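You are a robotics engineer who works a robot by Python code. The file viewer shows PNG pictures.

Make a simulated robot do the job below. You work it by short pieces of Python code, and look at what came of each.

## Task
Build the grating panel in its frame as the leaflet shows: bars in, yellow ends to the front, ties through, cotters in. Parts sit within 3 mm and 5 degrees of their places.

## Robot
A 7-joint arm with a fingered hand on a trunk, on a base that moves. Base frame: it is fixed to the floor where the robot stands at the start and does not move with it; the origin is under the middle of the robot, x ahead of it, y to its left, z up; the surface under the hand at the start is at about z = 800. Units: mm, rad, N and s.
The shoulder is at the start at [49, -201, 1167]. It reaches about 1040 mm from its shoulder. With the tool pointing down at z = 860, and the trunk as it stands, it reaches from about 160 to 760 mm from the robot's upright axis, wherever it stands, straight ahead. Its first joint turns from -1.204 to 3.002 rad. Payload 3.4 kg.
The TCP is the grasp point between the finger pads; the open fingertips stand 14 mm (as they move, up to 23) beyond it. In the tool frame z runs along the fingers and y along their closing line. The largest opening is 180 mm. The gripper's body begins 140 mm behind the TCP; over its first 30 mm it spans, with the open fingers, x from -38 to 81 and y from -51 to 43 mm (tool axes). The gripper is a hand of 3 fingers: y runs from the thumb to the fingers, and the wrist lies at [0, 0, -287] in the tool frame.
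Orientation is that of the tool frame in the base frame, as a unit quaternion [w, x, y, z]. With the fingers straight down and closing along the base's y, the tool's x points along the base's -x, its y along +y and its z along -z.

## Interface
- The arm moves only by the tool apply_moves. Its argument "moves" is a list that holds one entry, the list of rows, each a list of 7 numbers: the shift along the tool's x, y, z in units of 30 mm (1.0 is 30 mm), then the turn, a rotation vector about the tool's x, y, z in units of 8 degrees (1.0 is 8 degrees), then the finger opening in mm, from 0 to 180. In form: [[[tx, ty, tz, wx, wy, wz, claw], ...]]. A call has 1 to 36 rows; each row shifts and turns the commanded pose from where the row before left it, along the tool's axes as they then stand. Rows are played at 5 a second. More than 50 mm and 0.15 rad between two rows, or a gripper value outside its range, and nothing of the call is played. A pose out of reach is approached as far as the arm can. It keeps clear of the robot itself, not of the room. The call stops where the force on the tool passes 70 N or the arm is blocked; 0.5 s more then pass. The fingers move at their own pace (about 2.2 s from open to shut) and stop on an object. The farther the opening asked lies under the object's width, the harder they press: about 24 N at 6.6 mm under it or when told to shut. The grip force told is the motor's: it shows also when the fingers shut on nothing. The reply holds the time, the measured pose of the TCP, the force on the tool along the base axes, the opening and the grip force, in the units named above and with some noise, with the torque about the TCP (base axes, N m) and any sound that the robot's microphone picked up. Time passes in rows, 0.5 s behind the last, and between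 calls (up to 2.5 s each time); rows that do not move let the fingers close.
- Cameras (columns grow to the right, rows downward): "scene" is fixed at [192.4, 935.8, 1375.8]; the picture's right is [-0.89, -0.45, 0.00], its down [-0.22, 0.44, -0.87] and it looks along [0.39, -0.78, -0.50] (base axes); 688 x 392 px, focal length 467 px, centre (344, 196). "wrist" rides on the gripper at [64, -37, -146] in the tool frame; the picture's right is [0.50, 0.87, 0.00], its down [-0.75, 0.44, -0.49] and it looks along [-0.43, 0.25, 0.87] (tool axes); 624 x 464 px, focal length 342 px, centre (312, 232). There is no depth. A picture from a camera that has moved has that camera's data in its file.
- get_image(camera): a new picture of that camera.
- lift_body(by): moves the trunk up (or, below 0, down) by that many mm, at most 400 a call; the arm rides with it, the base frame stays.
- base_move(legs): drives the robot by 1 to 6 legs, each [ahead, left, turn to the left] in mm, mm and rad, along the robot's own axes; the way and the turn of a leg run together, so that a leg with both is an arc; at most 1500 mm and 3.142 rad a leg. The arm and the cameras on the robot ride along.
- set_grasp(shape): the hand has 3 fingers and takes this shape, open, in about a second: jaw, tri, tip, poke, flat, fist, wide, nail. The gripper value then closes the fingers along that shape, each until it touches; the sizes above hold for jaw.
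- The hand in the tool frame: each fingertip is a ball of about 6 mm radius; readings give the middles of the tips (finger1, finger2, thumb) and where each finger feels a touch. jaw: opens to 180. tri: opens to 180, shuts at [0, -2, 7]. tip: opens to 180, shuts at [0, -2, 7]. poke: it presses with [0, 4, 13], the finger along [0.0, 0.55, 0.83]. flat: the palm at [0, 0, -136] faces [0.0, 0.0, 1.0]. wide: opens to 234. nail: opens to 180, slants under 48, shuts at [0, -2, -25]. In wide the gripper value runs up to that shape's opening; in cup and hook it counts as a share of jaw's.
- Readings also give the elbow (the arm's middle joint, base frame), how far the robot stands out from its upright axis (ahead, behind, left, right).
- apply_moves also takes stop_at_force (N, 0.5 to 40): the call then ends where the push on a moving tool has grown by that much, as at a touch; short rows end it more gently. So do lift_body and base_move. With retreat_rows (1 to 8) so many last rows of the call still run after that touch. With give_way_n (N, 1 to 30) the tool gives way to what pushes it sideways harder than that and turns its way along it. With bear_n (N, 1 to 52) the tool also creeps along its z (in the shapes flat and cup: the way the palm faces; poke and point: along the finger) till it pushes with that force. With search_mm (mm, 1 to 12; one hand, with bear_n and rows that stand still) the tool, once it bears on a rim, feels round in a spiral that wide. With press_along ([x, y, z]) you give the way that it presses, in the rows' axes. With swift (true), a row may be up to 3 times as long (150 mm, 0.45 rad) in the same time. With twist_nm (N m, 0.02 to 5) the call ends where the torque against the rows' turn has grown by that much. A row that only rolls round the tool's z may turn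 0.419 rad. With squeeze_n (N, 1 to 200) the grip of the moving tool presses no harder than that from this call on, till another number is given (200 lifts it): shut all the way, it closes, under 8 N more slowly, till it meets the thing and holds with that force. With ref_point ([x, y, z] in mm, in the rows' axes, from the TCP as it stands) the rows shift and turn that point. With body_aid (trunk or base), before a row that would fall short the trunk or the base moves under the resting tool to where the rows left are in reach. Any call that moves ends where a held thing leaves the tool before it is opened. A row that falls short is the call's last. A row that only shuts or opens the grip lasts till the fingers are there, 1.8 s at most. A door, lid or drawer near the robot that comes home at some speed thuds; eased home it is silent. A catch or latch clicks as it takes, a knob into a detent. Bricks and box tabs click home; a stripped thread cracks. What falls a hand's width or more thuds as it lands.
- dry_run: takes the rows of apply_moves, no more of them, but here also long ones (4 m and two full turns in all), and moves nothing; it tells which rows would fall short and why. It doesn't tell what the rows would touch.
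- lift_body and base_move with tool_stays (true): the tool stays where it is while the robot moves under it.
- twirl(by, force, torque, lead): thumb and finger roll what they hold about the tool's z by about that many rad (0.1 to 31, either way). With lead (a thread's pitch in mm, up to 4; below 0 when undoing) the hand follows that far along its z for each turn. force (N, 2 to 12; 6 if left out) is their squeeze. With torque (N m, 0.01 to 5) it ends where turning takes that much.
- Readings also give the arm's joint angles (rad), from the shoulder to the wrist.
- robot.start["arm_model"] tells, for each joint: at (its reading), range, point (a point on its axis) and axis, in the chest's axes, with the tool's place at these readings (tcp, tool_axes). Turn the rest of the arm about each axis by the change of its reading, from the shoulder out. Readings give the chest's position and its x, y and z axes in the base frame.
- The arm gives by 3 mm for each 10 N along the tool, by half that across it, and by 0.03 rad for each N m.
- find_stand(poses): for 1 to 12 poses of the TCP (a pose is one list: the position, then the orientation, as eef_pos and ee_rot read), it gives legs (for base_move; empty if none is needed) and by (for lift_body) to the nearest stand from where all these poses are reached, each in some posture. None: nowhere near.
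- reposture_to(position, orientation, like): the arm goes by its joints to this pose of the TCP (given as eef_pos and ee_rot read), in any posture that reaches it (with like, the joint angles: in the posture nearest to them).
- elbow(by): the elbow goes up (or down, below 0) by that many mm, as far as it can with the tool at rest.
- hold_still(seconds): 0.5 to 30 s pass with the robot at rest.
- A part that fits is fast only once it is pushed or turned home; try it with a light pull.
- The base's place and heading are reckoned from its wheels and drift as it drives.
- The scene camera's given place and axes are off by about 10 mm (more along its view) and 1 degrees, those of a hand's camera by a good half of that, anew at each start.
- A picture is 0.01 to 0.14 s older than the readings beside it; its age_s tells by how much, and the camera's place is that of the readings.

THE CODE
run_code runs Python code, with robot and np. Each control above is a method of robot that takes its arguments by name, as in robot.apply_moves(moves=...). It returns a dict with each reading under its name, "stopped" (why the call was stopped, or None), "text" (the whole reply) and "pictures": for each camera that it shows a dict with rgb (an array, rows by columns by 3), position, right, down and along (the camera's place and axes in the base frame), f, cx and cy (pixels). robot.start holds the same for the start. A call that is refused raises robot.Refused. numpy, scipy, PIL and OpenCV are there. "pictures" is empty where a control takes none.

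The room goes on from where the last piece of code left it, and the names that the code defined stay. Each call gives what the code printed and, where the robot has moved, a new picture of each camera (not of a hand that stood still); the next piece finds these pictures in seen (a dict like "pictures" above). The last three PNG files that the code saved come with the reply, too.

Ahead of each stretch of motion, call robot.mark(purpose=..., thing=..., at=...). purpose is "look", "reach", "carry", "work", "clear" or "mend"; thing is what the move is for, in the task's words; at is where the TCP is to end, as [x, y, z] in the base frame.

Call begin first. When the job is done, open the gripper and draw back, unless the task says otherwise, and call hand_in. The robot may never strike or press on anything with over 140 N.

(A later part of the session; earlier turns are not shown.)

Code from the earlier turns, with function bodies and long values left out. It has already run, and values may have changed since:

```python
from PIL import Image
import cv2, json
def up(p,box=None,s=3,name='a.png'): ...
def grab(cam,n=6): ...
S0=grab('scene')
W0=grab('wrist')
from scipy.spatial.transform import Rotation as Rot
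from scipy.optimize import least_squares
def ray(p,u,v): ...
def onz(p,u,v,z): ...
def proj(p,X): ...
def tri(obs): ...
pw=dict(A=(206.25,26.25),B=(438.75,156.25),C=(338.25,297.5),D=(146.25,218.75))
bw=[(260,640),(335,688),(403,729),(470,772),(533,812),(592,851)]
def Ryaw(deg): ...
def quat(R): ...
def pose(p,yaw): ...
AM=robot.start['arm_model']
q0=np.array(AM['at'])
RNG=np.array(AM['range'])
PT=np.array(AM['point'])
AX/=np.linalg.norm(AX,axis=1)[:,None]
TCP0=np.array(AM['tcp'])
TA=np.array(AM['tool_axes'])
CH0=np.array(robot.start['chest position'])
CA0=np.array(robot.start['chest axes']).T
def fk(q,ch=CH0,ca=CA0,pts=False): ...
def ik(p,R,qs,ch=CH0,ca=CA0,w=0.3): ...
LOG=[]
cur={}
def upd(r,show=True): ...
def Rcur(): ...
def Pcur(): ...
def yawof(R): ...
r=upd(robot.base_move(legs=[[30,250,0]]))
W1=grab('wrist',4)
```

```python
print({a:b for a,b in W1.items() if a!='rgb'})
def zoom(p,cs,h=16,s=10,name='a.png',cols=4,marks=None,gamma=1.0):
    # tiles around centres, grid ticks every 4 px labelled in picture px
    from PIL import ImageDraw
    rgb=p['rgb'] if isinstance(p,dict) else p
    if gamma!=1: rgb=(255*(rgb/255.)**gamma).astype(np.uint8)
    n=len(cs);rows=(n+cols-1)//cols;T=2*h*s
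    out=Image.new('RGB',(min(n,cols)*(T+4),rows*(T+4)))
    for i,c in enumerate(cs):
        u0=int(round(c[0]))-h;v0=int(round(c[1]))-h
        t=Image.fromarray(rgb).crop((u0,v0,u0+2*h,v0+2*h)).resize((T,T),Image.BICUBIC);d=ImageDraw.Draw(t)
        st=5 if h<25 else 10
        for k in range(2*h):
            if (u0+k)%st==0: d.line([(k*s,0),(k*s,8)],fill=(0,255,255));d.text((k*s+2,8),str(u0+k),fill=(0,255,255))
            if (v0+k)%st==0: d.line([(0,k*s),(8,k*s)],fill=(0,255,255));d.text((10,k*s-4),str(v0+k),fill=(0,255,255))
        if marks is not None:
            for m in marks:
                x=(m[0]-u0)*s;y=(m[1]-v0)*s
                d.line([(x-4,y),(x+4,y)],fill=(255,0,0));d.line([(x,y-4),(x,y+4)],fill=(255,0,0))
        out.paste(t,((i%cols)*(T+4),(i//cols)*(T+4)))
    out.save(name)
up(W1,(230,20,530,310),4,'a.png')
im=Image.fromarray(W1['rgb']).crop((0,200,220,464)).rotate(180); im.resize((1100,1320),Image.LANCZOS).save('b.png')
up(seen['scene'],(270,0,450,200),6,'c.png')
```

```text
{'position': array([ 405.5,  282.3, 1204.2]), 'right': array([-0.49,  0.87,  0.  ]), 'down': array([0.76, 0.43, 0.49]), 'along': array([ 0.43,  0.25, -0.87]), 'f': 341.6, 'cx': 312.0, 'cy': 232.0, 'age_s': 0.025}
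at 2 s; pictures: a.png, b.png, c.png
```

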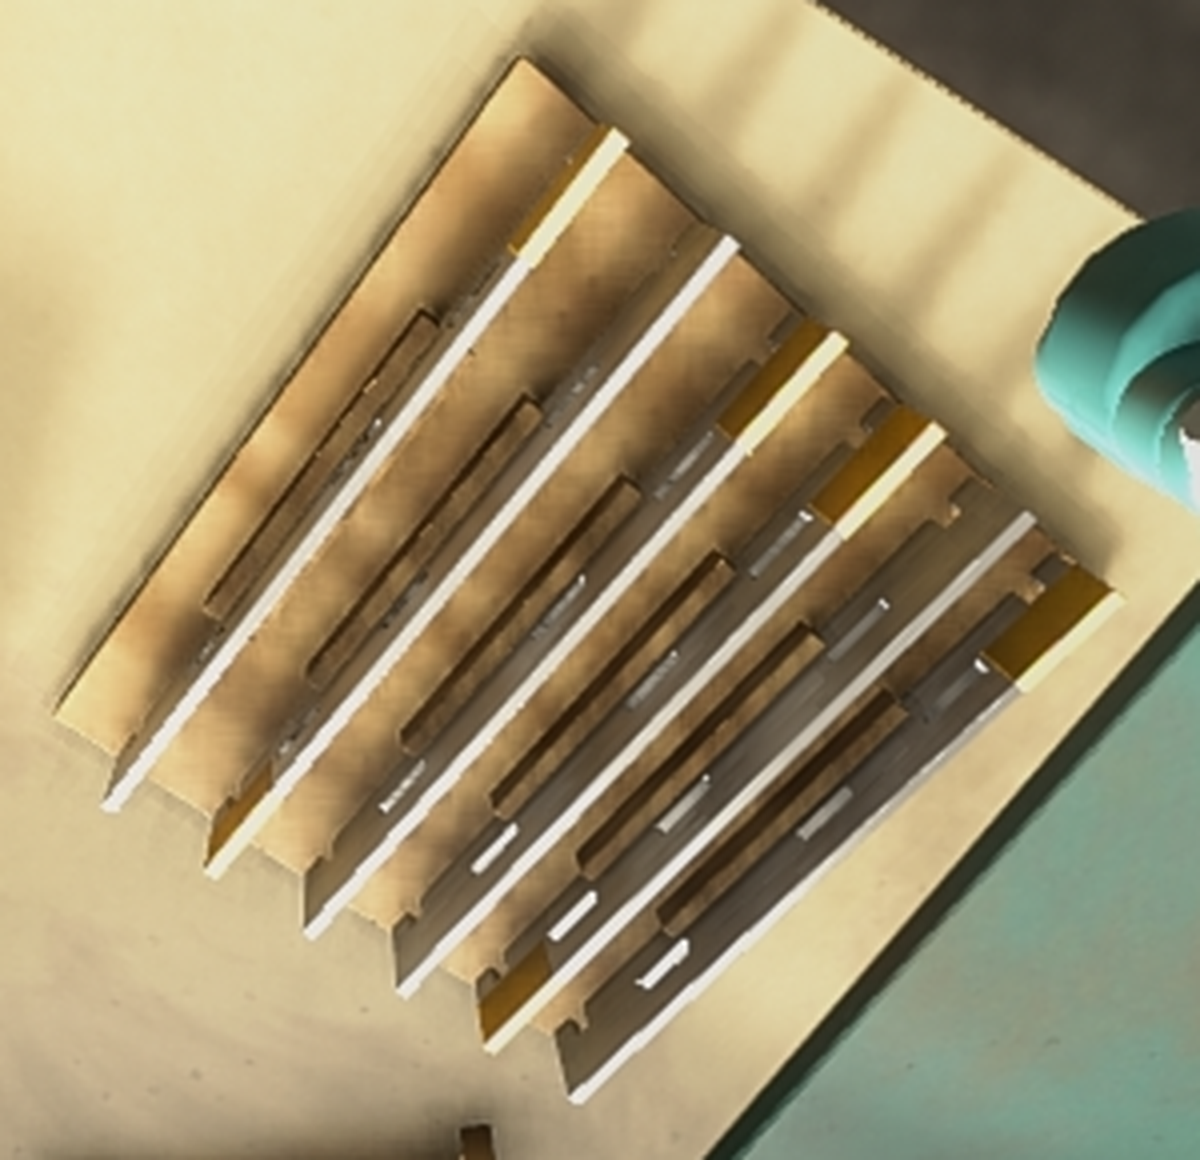

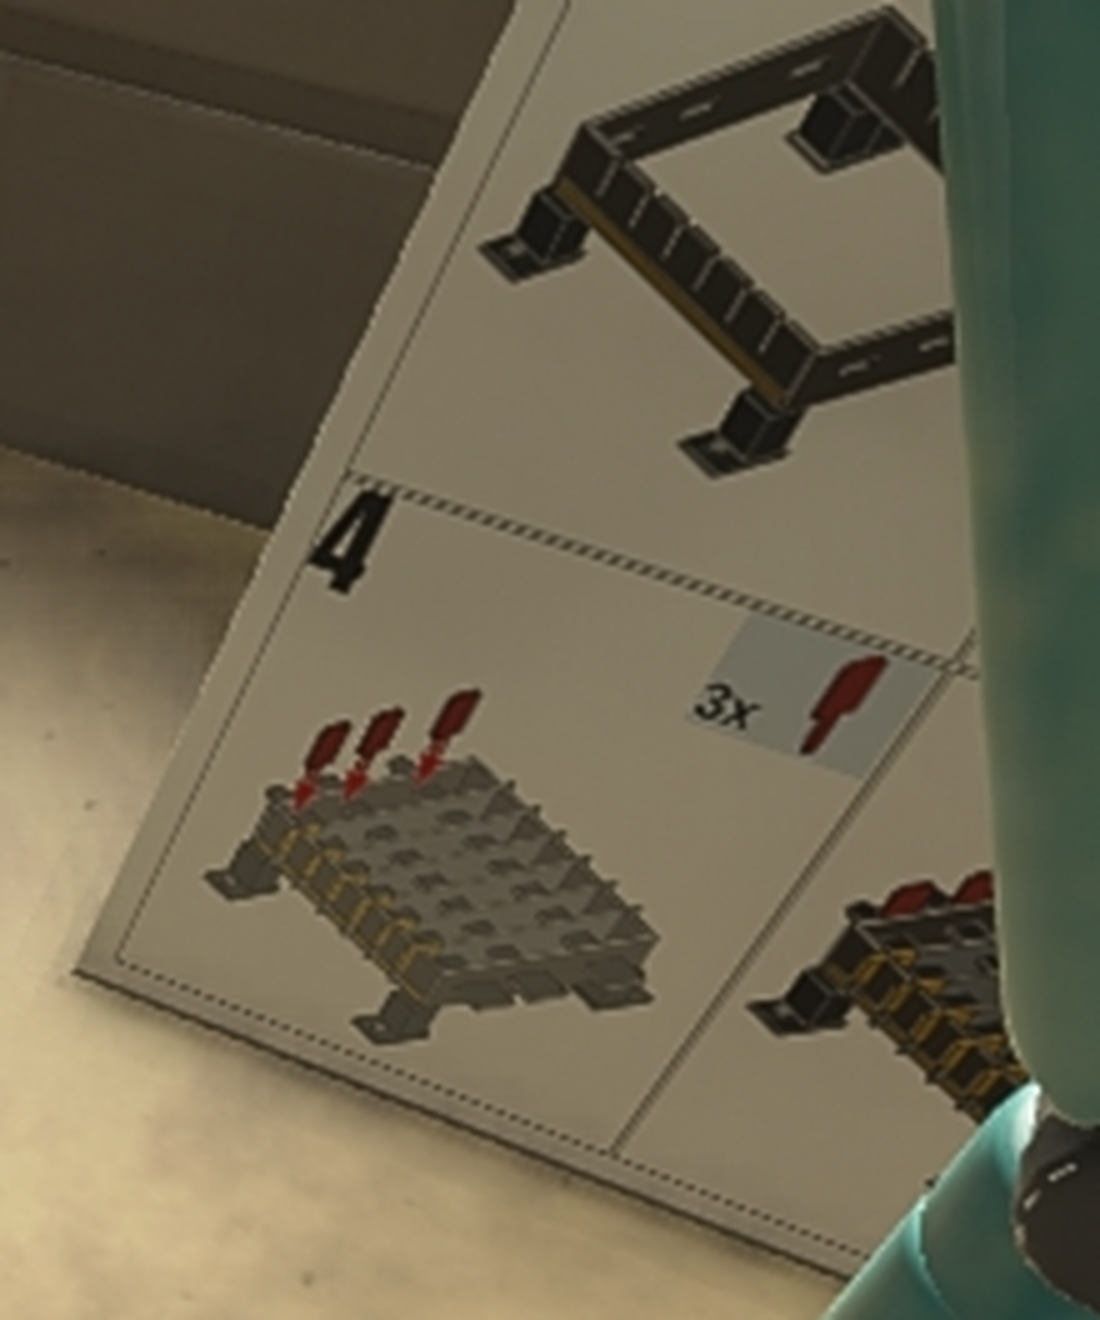

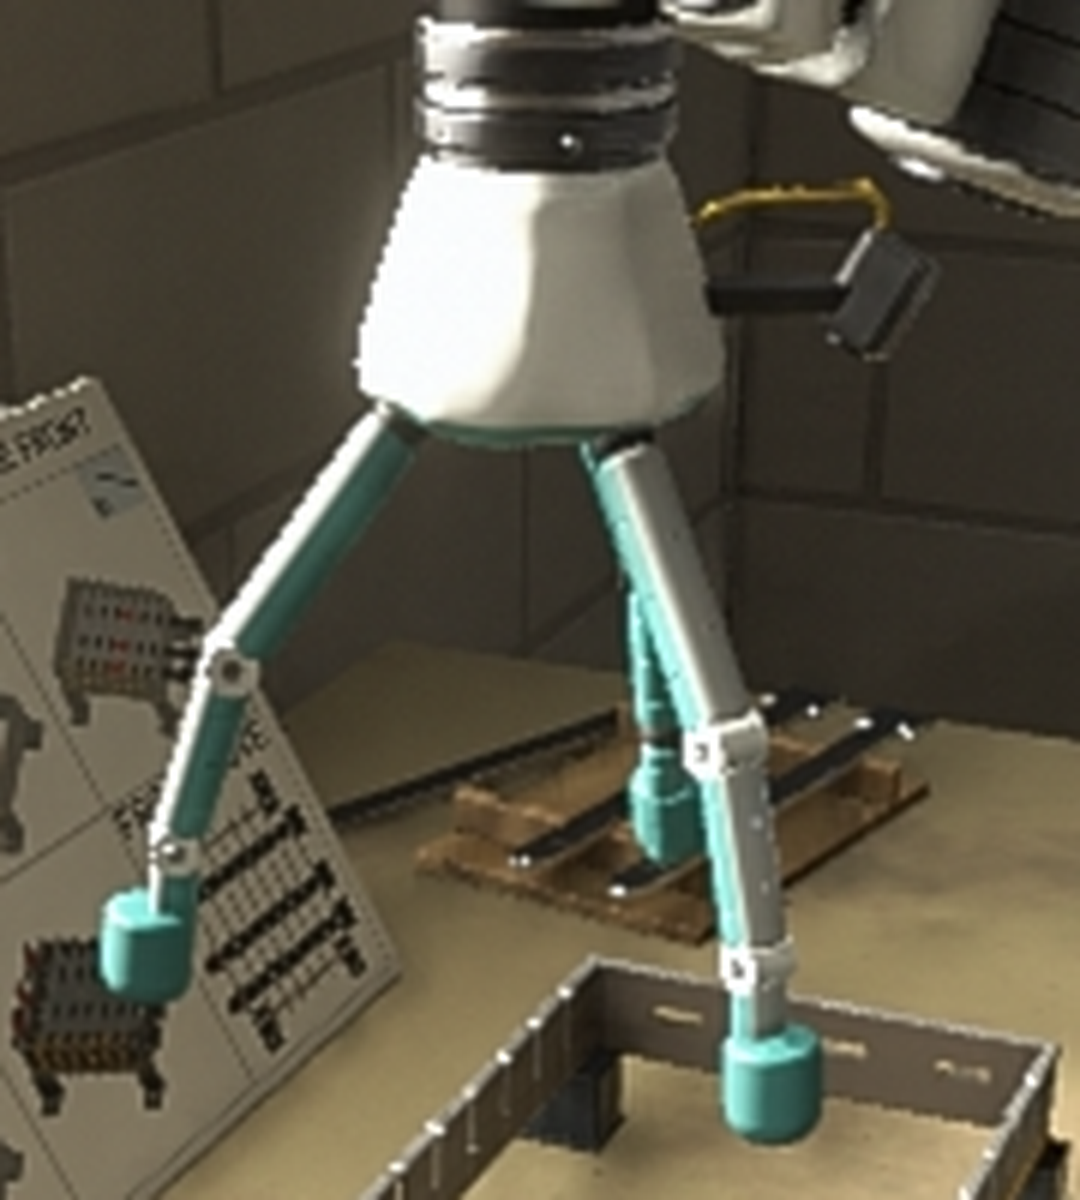

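```python
from scipy.spatial.transform import Slerp
def Rof(yaw,tilt=None):
    R=Ryaw(yaw)
    return R if tilt is None else Rot.from_rotvec(np.radians(tilt)).as_matrix()@R
def rows_from(poses,p0=None,R0=None):
    p=Pcur() if p0 is None else np.array(p0,float); R=Rcur() if R0 is None else R0; out=[]
    for (p1,R1,w) in poses:
        t=R.T@(np.array(p1)-p)/30; rv=np.degrees(Rot.from_matrix(R.T@R1).as_rotvec())/8
        out.append([float(x) for x in (*t,*rv,w)]); p=np.array(p1,float);R=R1
    return out
def near(y,ref): return y+360*np.round((ref-y)/360)
def plan(wps,vmax=44,wmax=8.2,blend=40,start=None,ease=True):
    """wps: list of (xyz,yaw,opening[,tiltvec]) ; yaw is continuous (deg). returns poses"""
    if start is None:
        R=Rcur(); y0=near(yawof(R),YAW[0]); t0=np.degrees(Rot.from_matrix(R@Ryaw(y0).T).as_rotvec())
        start=np.r_[Pcur(),y0,GRIP[0],t0]
    V=[start]+[np.r_[w[0],w[1],w[2],w[3] if len(w)>3 else np.zeros(3)] for w in wps]; V=np.array(V,float)
    def cost(d): return np.maximum(np.linalg.norm(d[...,:3],axis=-1)/vmax,np.sqrt(d[...,3]**2+(d[...,5:]**2).sum(-1))/wmax)
    pts=[V[0]]
    for i in range(1,len(V)-1):
        a,b,c=V[i-1],V[i],V[i+1]
        la=max(np.linalg.norm((b-a)[:3]),1e-6);lc=max(np.linalg.norm((c-b)[:3]),1e-6)
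        bl=blend[i-1] if isinstance(blend,(list,tuple)) else blend
        A=b+(a-b)*min(.5,bl/la);C=b+(c-b)*min(.5,bl/lc)
        for t in np.linspace(0,1,21): pts.append((1-t)**2*A+2*t*(1-t)*b+t*t*C)
    pts.append(V[-1]);pts=np.array(pts)
    s=np.r_[0,np.cumsum(cost(np.diff(pts,axis=0))+1e-9)];L=s[-1]
    for n in range(1,200):
        sp=np.ones(n)
        if ease:
            k=np.arange(n); sp=np.minimum(1,np.minimum((k+1)/2.5,(n-k)/3.))
        if sp.sum()>=L: break
    ss=np.cumsum(sp)/sp.sum()*L
    Q=np.stack([np.interp(ss,s,pts[:,j]) for j in range(pts.shape[1])],1)
    return [(q[:3],Rof(q[3],q[5:]),float(np.clip(q[4],0,180))) for q in Q],V[-1]
YAW=[0.];GRIP=[180.]
def go(wps,dry=False,hold=0,vmax=44,wmax=8.2,blend=40,ease=True,show=True,**kw):
    poses,end=plan(wps,vmax,wmax,blend,ease=ease); rows=rows_from(poses)
    rows+= [[0,0,0,0,0,0,rows[-1][6]]]*hold
    if dry:
        print(len(rows),'rows');r=robot.dry_run(moves=[rows[:36]]);print(r['text']);return r
    while rows:
        r=upd(robot.apply_moves(moves=[rows[:36]],**kw),show); rows=rows[36:]
        if r['stopped']: break
    YAW[0]=end[3];GRIP[0]=end[4]
    return r
bf=[(620,136),(732,241),(841,337),(939,427),(1029,515),(1118,594)]
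bb=[(108,809),(210,876),(308,937),(402,994),(490,1051),(575,1102)]
for a,b,c in zip(bf,bb,bw):
    A=onz(W1,230+a[0]/4,20+a[1]/4,848);B=onz(W1,230+b[0]/4,20+b[1]/4,848)
    print(A,B,(A+B)/2,np.linalg.norm(A-B).round(1),np.degrees(np.arctan2(*(B-A)[1::-1])).round(2),tri([(W1,230+b[0]/4,20+b[1]/4),(W0,350+c[0]/4,160+c[1]/4)]))
go([((492,334,925),173,30)],dry=True);
```

```text
[382.25 347.96 848.  ] [600.64 319.99 848.  ] [491.44 333.97 848.  ] 220.2 -7.3 (array([601.55, 320.2 , 846.08]), [np.float64(0.1), np.float64(0.1)])
[387.2  384.37 848.  ] [606.23 356.63 848.  ] [496.72 370.5  848.  ] 220.8 -7.22 (array([605.8 , 356.67, 847.79]), [np.float64(0.4), np.float64(0.3)])
[391.23 421.38 848.  ] [610.82 393.22 848.  ] [501.03 407.3  848.  ] 221.4 -7.31 (array([611.19, 393.88, 845.76]), [np.float64(0.7), np.float64(0.6)])
[395.79 457.44 848.  ] [614.95 429.88 848.  ] [505.37 443.66 848.  ] 220.9 -7.17 (array([615.61, 430.71, 845.88]), [np.float64(0.4), np.float64(0.4)])
[401.29 493.67 848.  ] [620.27 466.74 848.  ] [510.78 480.21 848.  ] 220.6 -7.01 (array([621.14, 468.18, 845.  ]), [np.float64(0.6), np.float64(0.5)])
[405.44 530.18 848.  ] [624.23 503.21 848.  ] [514.84 516.7  848.  ] 220.4 -7.03 (array([626.64, 505.91, 843.56]), [np.float64(0.2), np.float64(0.2)])
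23 rows
every row is in reach
fingertips at the last pose, as now bent (base frame): [[568.0, 277.0, 919.0], [403.0, 297.0, 919.0], [502.0, 430.0, 919.0]]
at 2 s; pictures: scene, wrist
```

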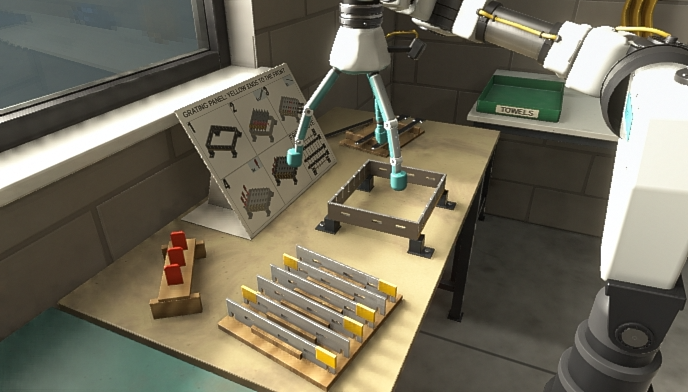

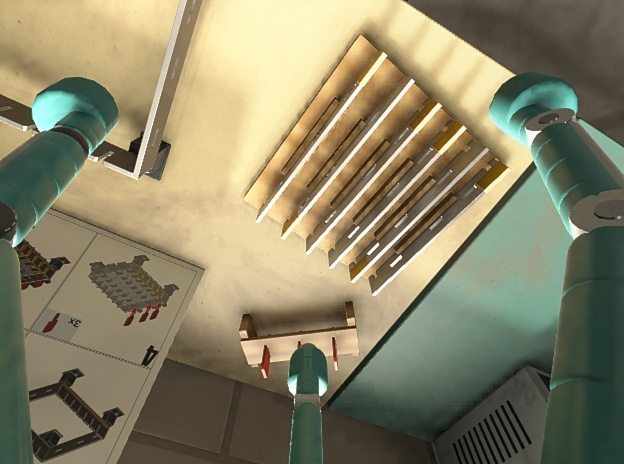

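```python
robot.mark(purpose='reach',thing='first bar',at=[492,334,925])
r=go([((492,334,925),173,30)])
W2=grab('wrist',4);S2=grab('scene',4)
up(W2,None,2,'a.png');up(S2,(230,60,450,392),4,'b.png')
```

```text
t 8.3 pos [492.2, 334.5, 926.1] yaw 172.89 tilt [-0.34  0.14] F [-0.2, 0.0, 0.1] T [0.02, 0.0, 0.0] w 29.0 gf 0.0 stop None
    fingertips: [[18.8, 10.6, 8.2], [-18.1, 10.1, 7.6], [0.1, -20.9, 6.7]] | joint angles: [1.665, 0.276, -1.466, 1.66, -1.557, 1.677, -0.066] | joints allow a turn about the tool's z of: [3.142, -2.793]
at 8 s; pictures: scene, wrist, a.png, b.png
```

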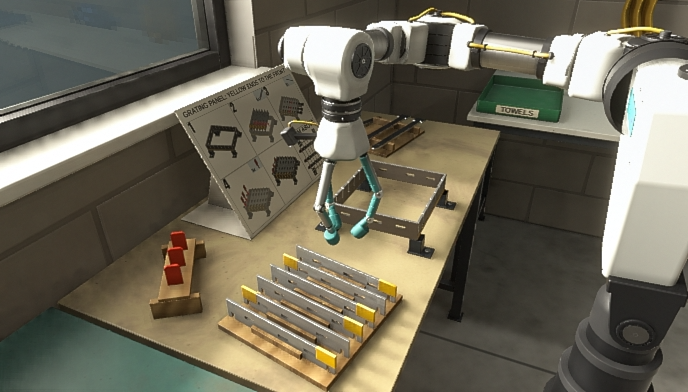

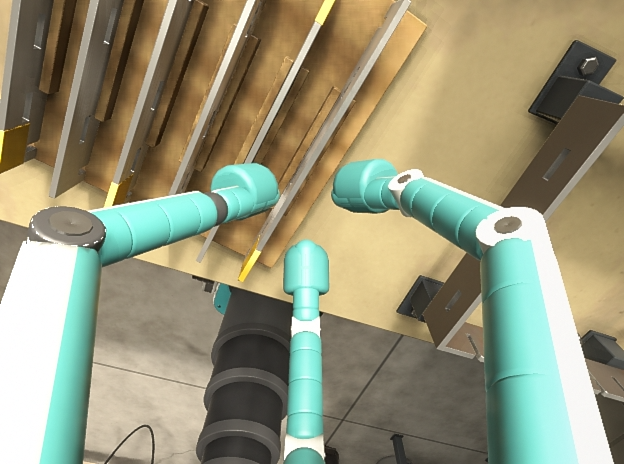

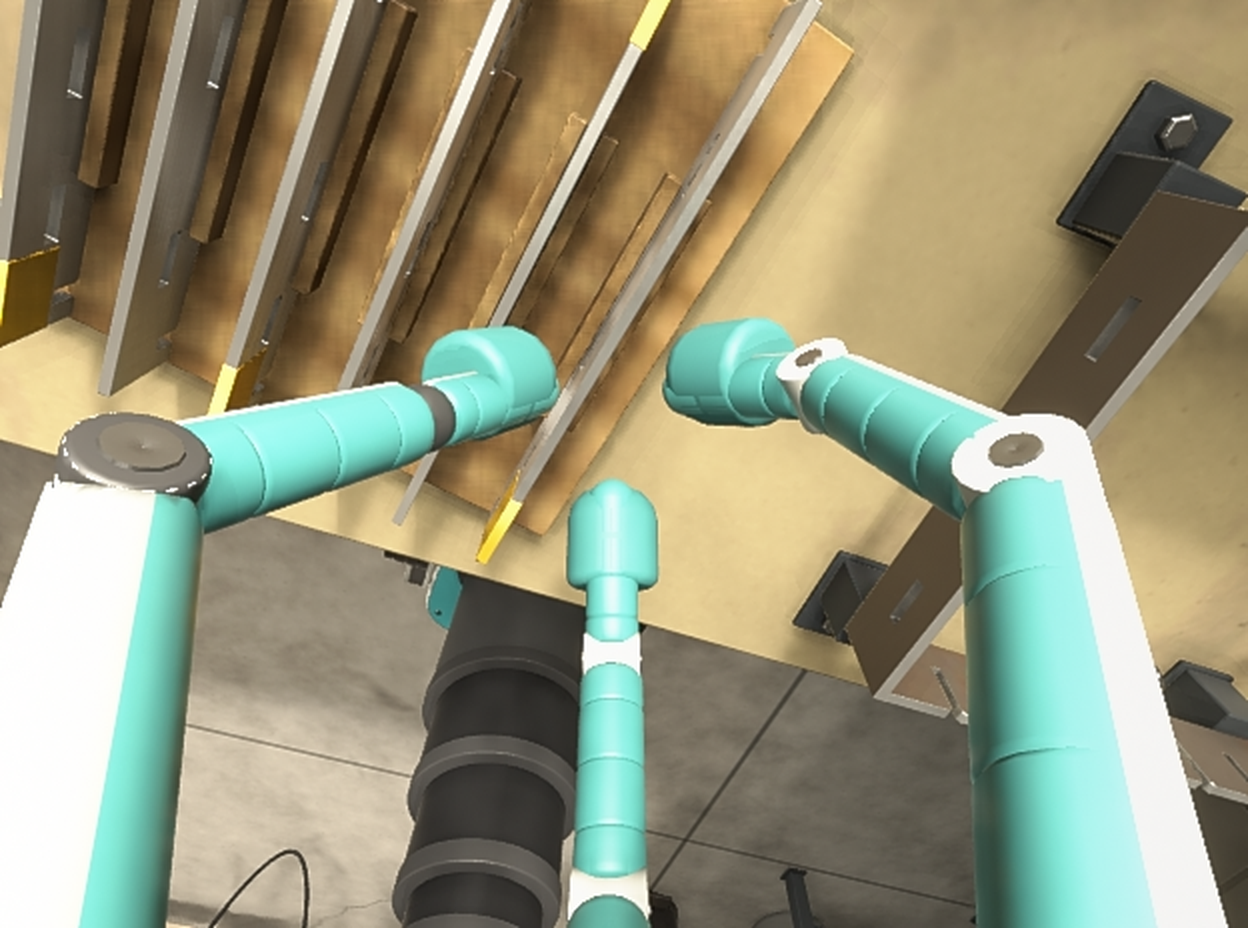

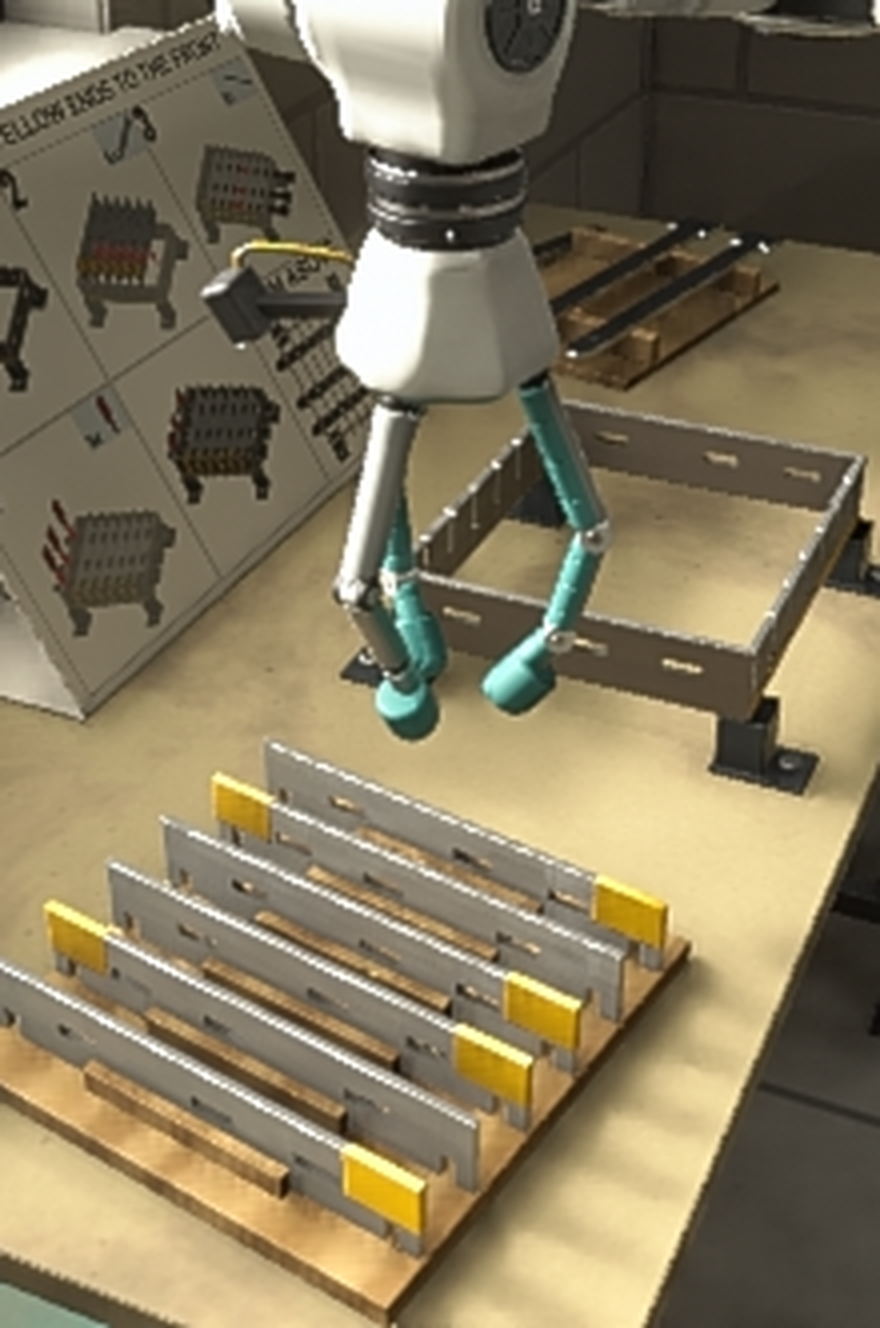

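```python
def plane_view(p,O,ex,ey,xr,yr,s=8,name=None,grid=10,gamma=1.0):
    from PIL import ImageDraw
    xs=xr[0]+(np.arange(int((xr[1]-xr[0])*s))+.5)/s; ys=yr[0]+(np.arange(int((yr[1]-yr[0])*s))+.5)/s
    X=np.array(O)+xs[None,:,None]*np.array(ex)+ys[:,None,None]*np.array(ey)
    uv=proj(p,X).astype(np.float32)-.5
    im=cv2.remap(p['rgb'],uv[...,0],uv[...,1],cv2.INTER_CUBIC)
    if gamma!=1: im=(255*(im/255.)**gamma).astype(np.uint8)
    im=Image.fromarray(im)
    if grid:
        d=ImageDraw.Draw(im)
        gx=np.arange(np.ceil(xr[0]/grid)*grid,xr[1],grid);gy=np.arange(np.ceil(yr[0]/grid)*grid,yr[1],grid)
        for x in gx:
            d.text(((x-xr[0])*s+2,0),'%d'%x,fill=(255,0,255))
            for y in gy:
                a=(x-xr[0])*s;b=(y-yr[0])*s;d.line([(a-2,b),(a+2,b)],fill=(255,0,0));d.line([(a,b-2),(a,b+2)],fill=(255,0,0))
        for y in gy: d.text((0,(y-yr[0])*s-4),'%d'%y,fill=(255,0,255))
    if name: im.save(name)
    return im
R=Rcur();P=Pcur()
e=R@np.array([-.866,.5,0])
plane_view(S2,P,e,R[:,2],(-40,80),(-140,30),7,'a.png')
ft=np.array(cur['fingertips'])
print(proj(S2,P+ft@R.T),proj(W2,P+ft@R.T))
zoom(W2,[(408,2),(241,281),(199,261),(52,196),(321,23),(110,183),(438,349),(590,65),(426,25),(250,185),(355,185),(306,260)],h=16,s=10,name='b.png',marks=proj(W2,P+ft@R.T))
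zoom(W1,[(230+a[0]/4,20+a[1]/4) for a in bf+bb],h=16,s=10,name='c.png')
```

```text
[[339.49 226.8 ]
 [356.95 233.09]
 [338.15 237.89]] [[352.24 184.87]
 [313.05 241.66]
 [276.25 186.84]]
at 8 s; pictures: a.png, b.png, c.png
```

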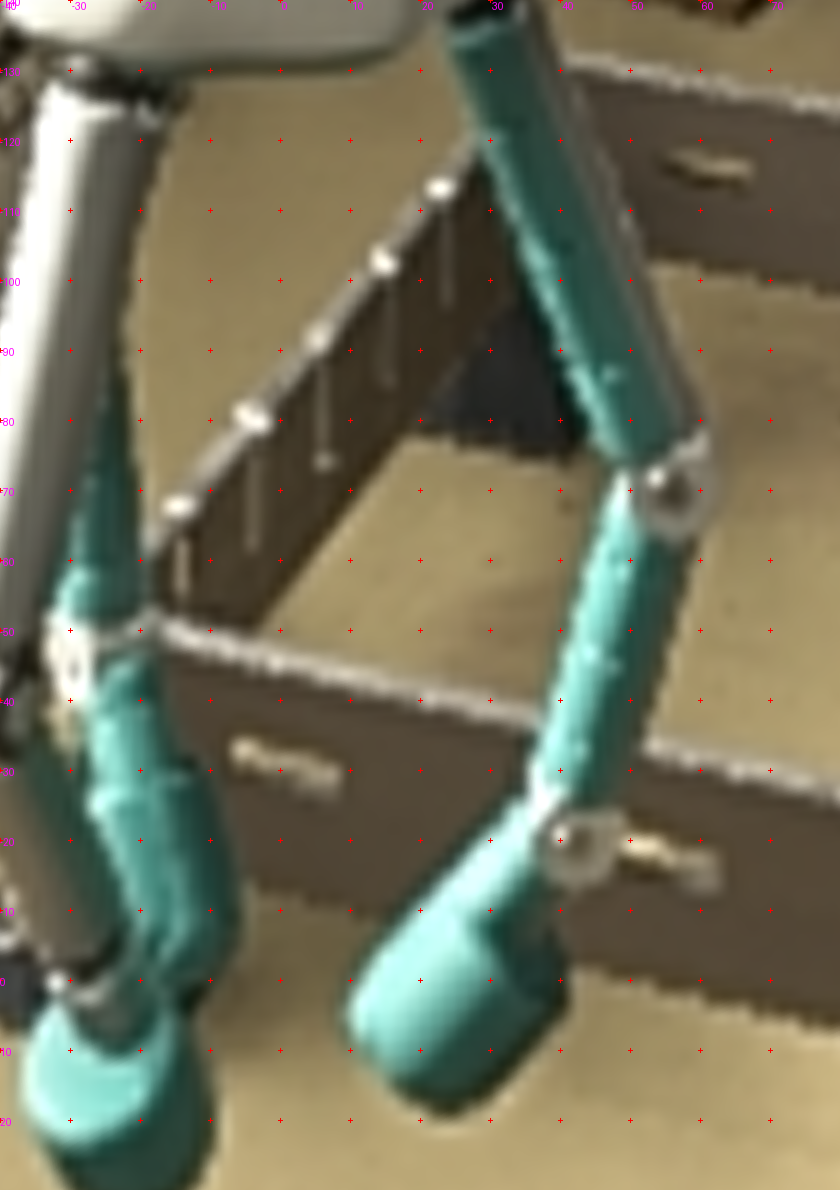

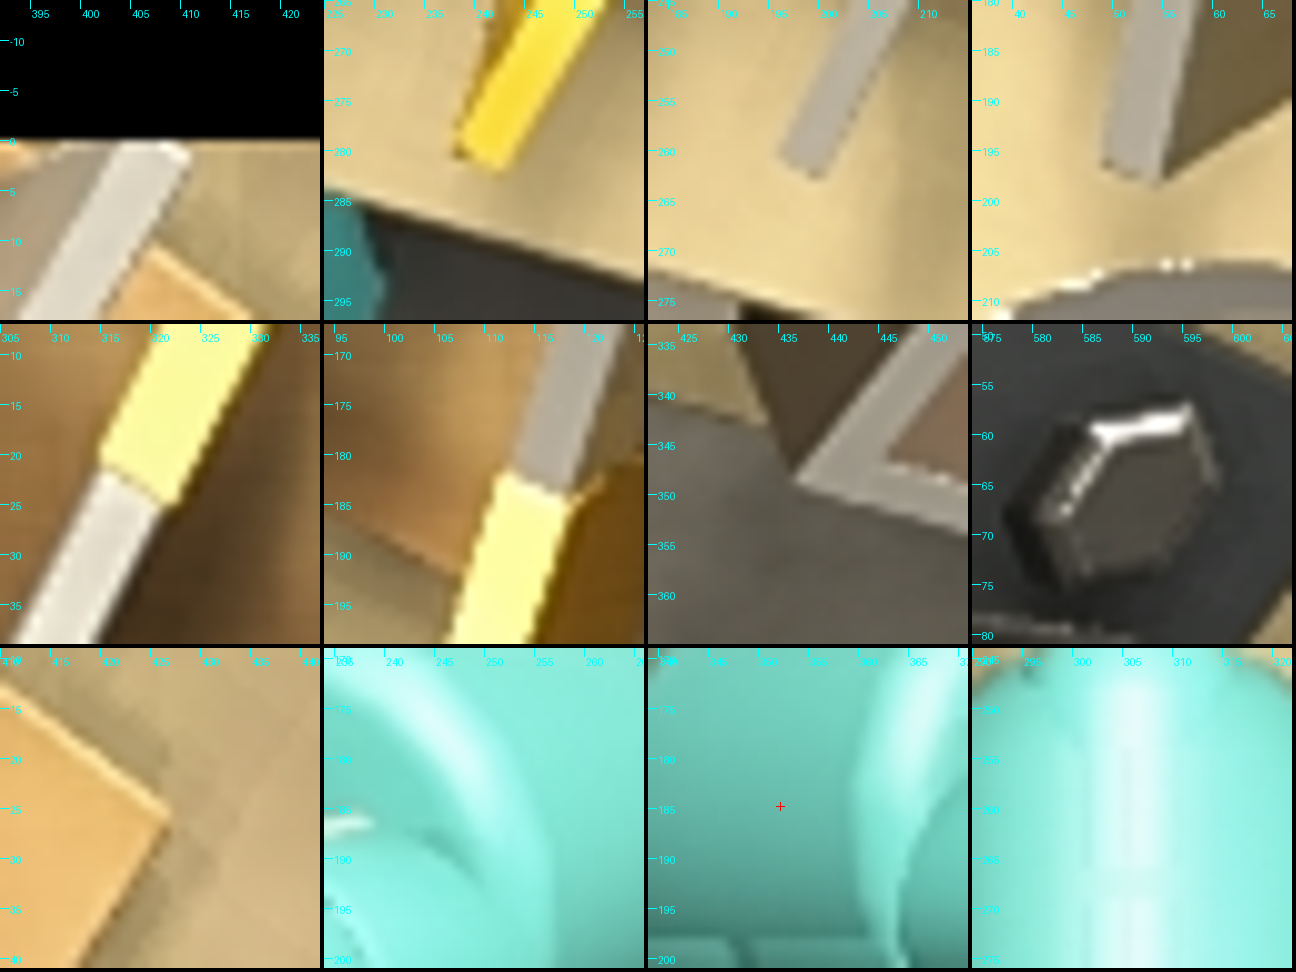

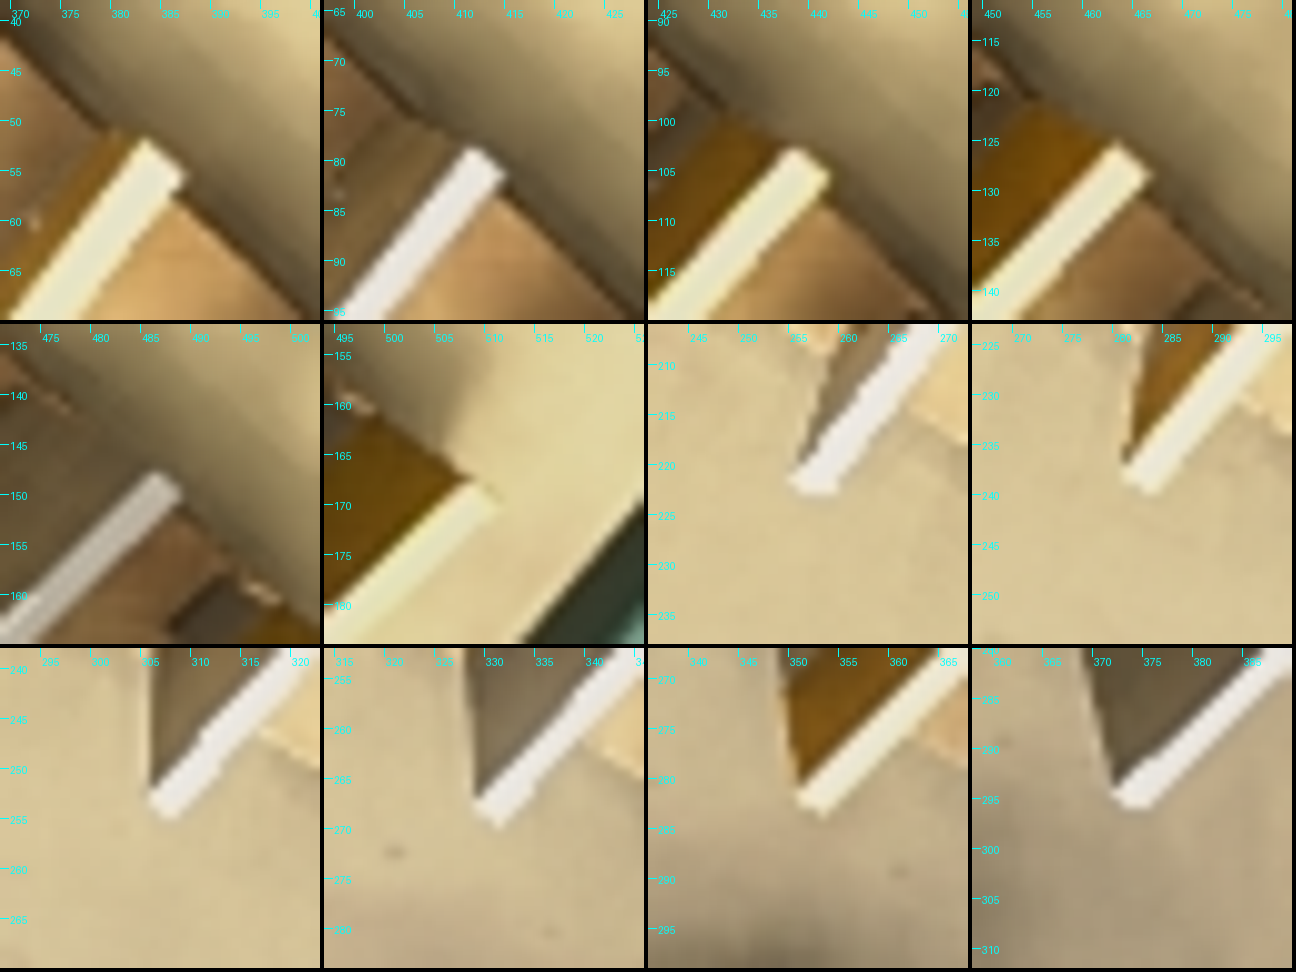

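```python
zoom(W0,[pw['A'],pw['B'],pw['C'],pw['D'],(554.5,206.5),(415,320),(433.7,332),(450.7,342),(467.5,353),(483,363),(498,373),(520,178)],h=16,s=10,name='a.png')
zoom(W1,[(137,178),(360,34),(243,198),(361,85),(415,130),(438,152),(484,191),(291,222)],h=16,s=10,name='b.png')
zoom(W2,[(70,223),(508,224),(404,180),(306,325),(305,446),(306,245),(256,250),(219,207)],h=24,s=7,name='c.png')
```

```text
at 8 s; pictures: a.png, b.png, c.png
```

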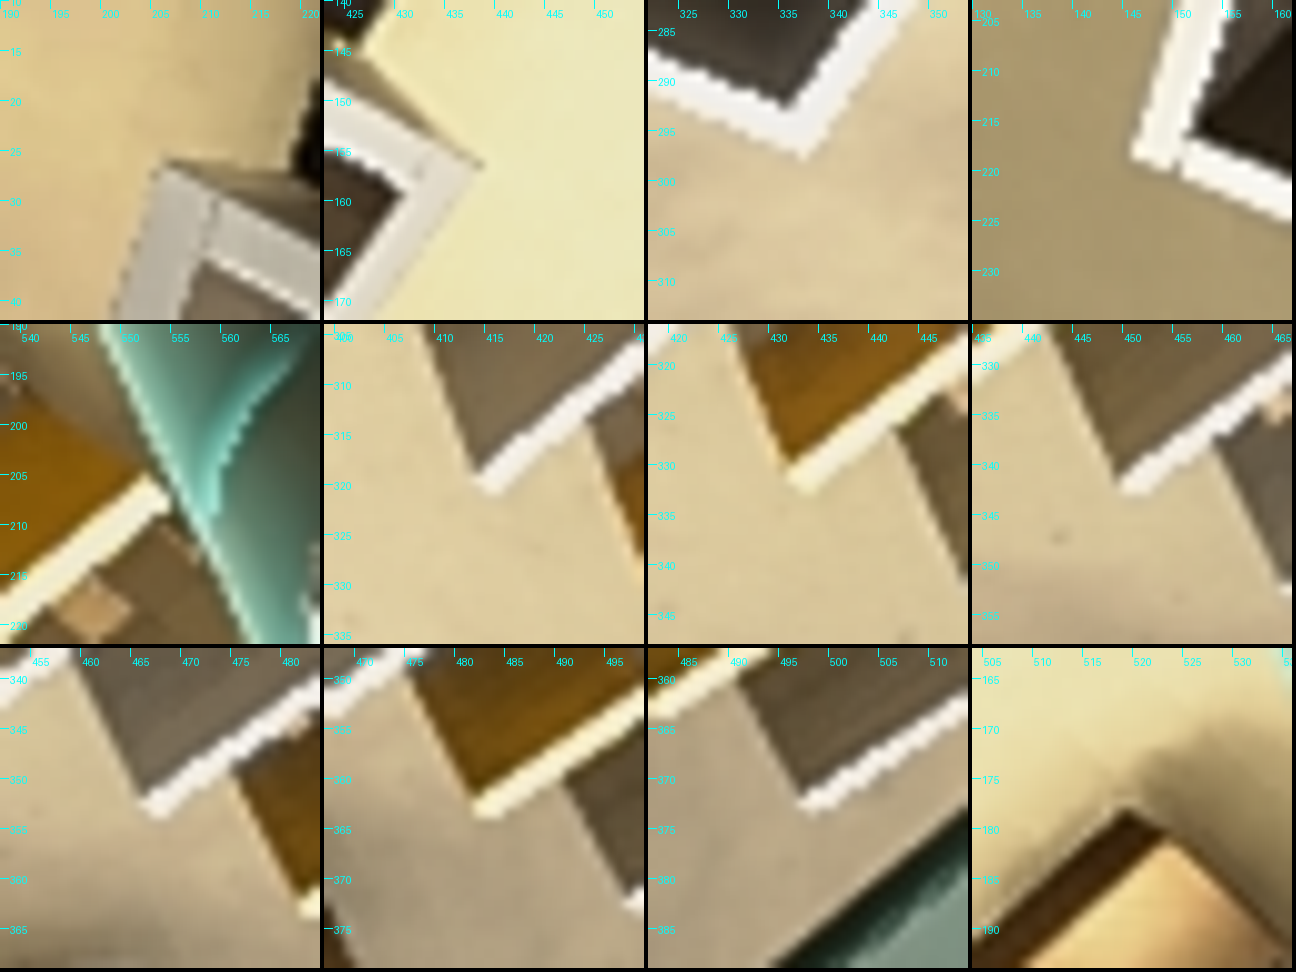

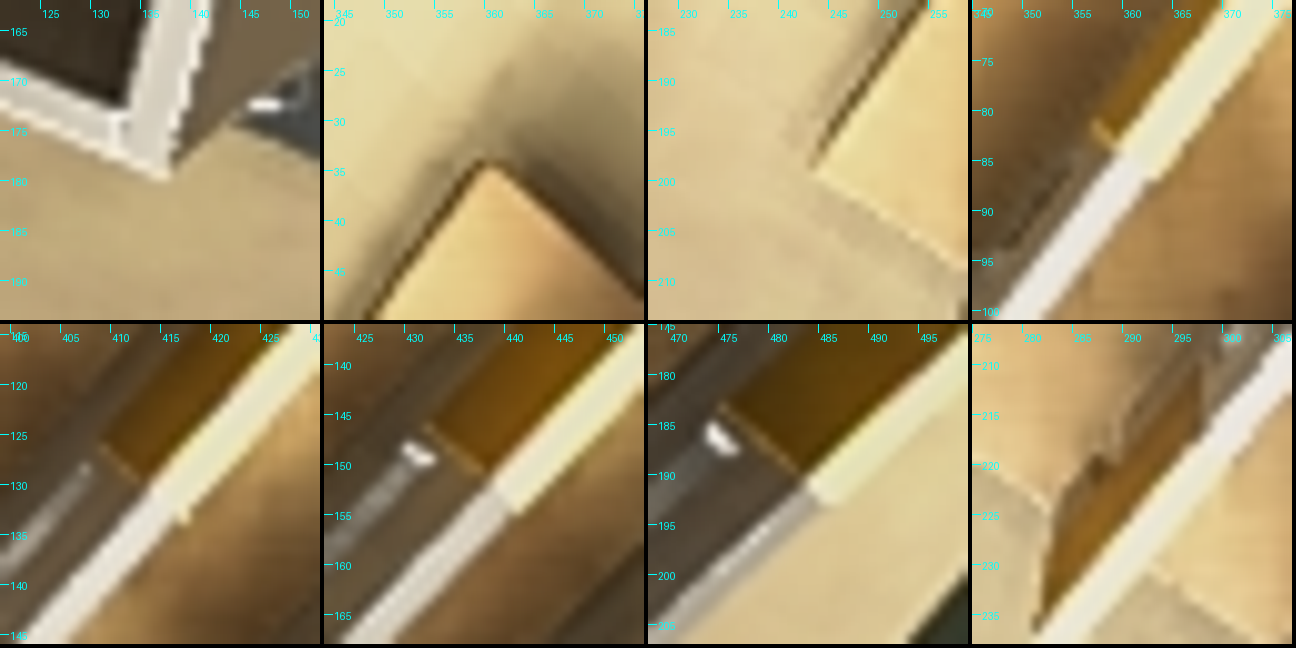

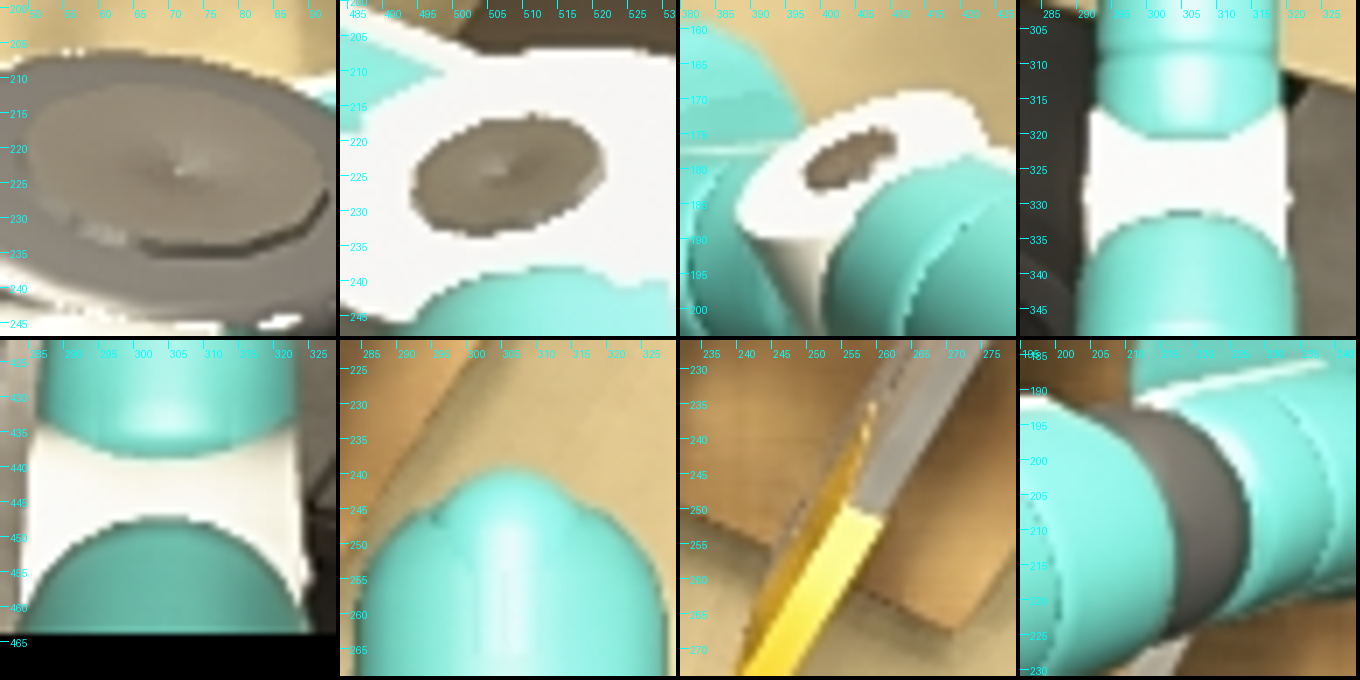

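```python
# nominal camera in tool frame
def camR(p): return np.stack([p['right'],p['down'],p['along']],1)
_est=[]
for p,L in [(W0,LOG[0]),(W1,LOG[1]),(W2,LOG[2])]:
    q=L['ee_rot'];Rt=Rot.from_quat([q[1],q[2],q[3],q[0]]).as_matrix()
    _est.append((Rt.T@camR(p),Rt.T@(p['position']-np.array(L['eef_pos']))))
    with np.printoptions(precision=4): print(_est[-1][0].T,_est[-1][1])
RC0=Rot.from_matrix([e[0] for e in _est]).mean().as_matrix(); TC0=np.mean([e[1] for e in _est],0)
zoom(W0,[(307,352)],h=24,s=8,name='a.png')
T0=lambda ox,oy,x,y,i,j:(ox+(x-324*j)/10,oy+(y-324*i)/10)
OBS={ 'W0':dict(A=(206.2,26.1),B=(439.0,156.6),C=(337.9,297.7),D=(145.8,218.8),b1f=(554.2,206.2),b1b=(414.8,320.3),b2b=(432.6,332.0),b3b=(449.7,342.4),b4b=(467.0,353.3),b5b=(482.8,363.3),b6b=(497.9,373.0),rkf=(523.3,180.8)),
 'W1':dict(b1f=(385.6,53.8),b2f=(413.4,80.0),b3f=(440.5,104.2),b4f=(465.2,126.8),b5f=(487.8,148.7),b6f=(510.0,168.8),b1b=(256.8,222.3),b2b=(282.4,239.1),b3b=(306.9,254.4),b4b=(330.1,269.0),b5b=(352.1,282.9),b6b=(373.2,295.6),C=(137.8,180.3),rkf=(360.6,34.4),rkb=(243.4,199.5),y1=(361.6,85.3),y4=(439.8,153.5),y2=(298.8,217.8)),
 'W2':dict(b1f=(240.6,281.5),b2f=(198.2,262.0),b5f=(52.0,197.5),y2=(318.7,23.3),y4=(115.3,183.1),B=(436.4,348.7),rkb=(427.2,25.7),y1=(258.3,250.0),rkf=(270.8,267.4))}
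print([ (230+a[0]/4,20+a[1]/4) for a in bb])
```

```text
[[ 0.5007  0.8656  0.0023]
 [-0.7531  0.437  -0.4919]
 [-0.4268  0.2446  0.8707]] [  64.5272  -36.3359 -146.6728]
[[ 0.5001  0.8659 -0.0018]
 [-0.7534  0.4341 -0.494 ]
 [-0.427   0.2484  0.8695]] [  64.8757  -36.689  -147.2703]
[[ 0.5005  0.8657  0.0003]
 [-0.7536  0.436  -0.4919]
 [-0.426   0.246   0.8707]] [  62.2469  -36.9357 -146.8235]
[(257.0, 222.25), (282.5, 239.0), (307.0, 254.25), (330.5, 268.5), (352.5, 282.75), (373.75, 295.5)]
at 8 s; pictures: a.png
```

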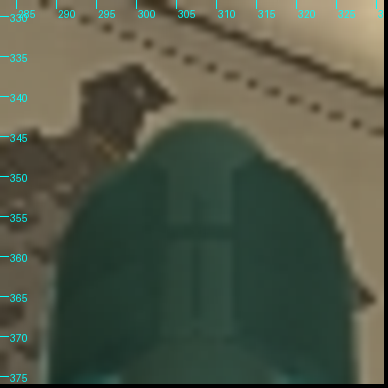

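```python
with np.printoptions(precision=4):
    for i in range(4):
        g=robot.get_image(camera='wrist');p=g['pictures']['wrist'];print(list(g.keys()),g['text'][:100],p['position'],p['right'],p['along'],p['age_s'])
    p=r['pictures']['wrist'];print('move',p['position'],p['right'],p['along'],p['age_s'])
    p=seen['wrist'];print('seen',p['position'],p['right'],p['along'],p['age_s'])
    print(W2['position'],cur['eef_pos'],cur['ee_rot'])
print(r['text'])
```

```text
['stopped', 'text', 'taken', 'pictures'] taken [ 559.4  363.1 1072.6] [ 0.3895 -0.921  -0.0048] [-0.4583 -0.1893 -0.8685] 0.035
['stopped', 'text', 'taken', 'pictures'] taken [ 559.4  363.1 1072.6] [ 0.3895 -0.921  -0.0048] [-0.4583 -0.1893 -0.8685] 0.035
['stopped', 'text', 'taken', 'pictures'] taken [ 559.4  363.1 1072.6] [ 0.3895 -0.921  -0.0048] [-0.4583 -0.1893 -0.8685] 0.035
['stopped', 'text', 'taken', 'pictures'] taken [ 559.4  363.1 1072.6] [ 0.3895 -0.921  -0.0048] [-0.4583 -0.1893 -0.8685] 0.035
Traceback (most recent call last):
  File "code13", line 5, in <module>
    p=r['pictures']['wrist'];print('move',p['position'],p['right'],p['along'],p['age_s'])
      ~~~~~~~~~~~~~^^^^^^^^^
KeyError: 'wrist'
at 8 s; pictures: none, as the robot has not moved
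```

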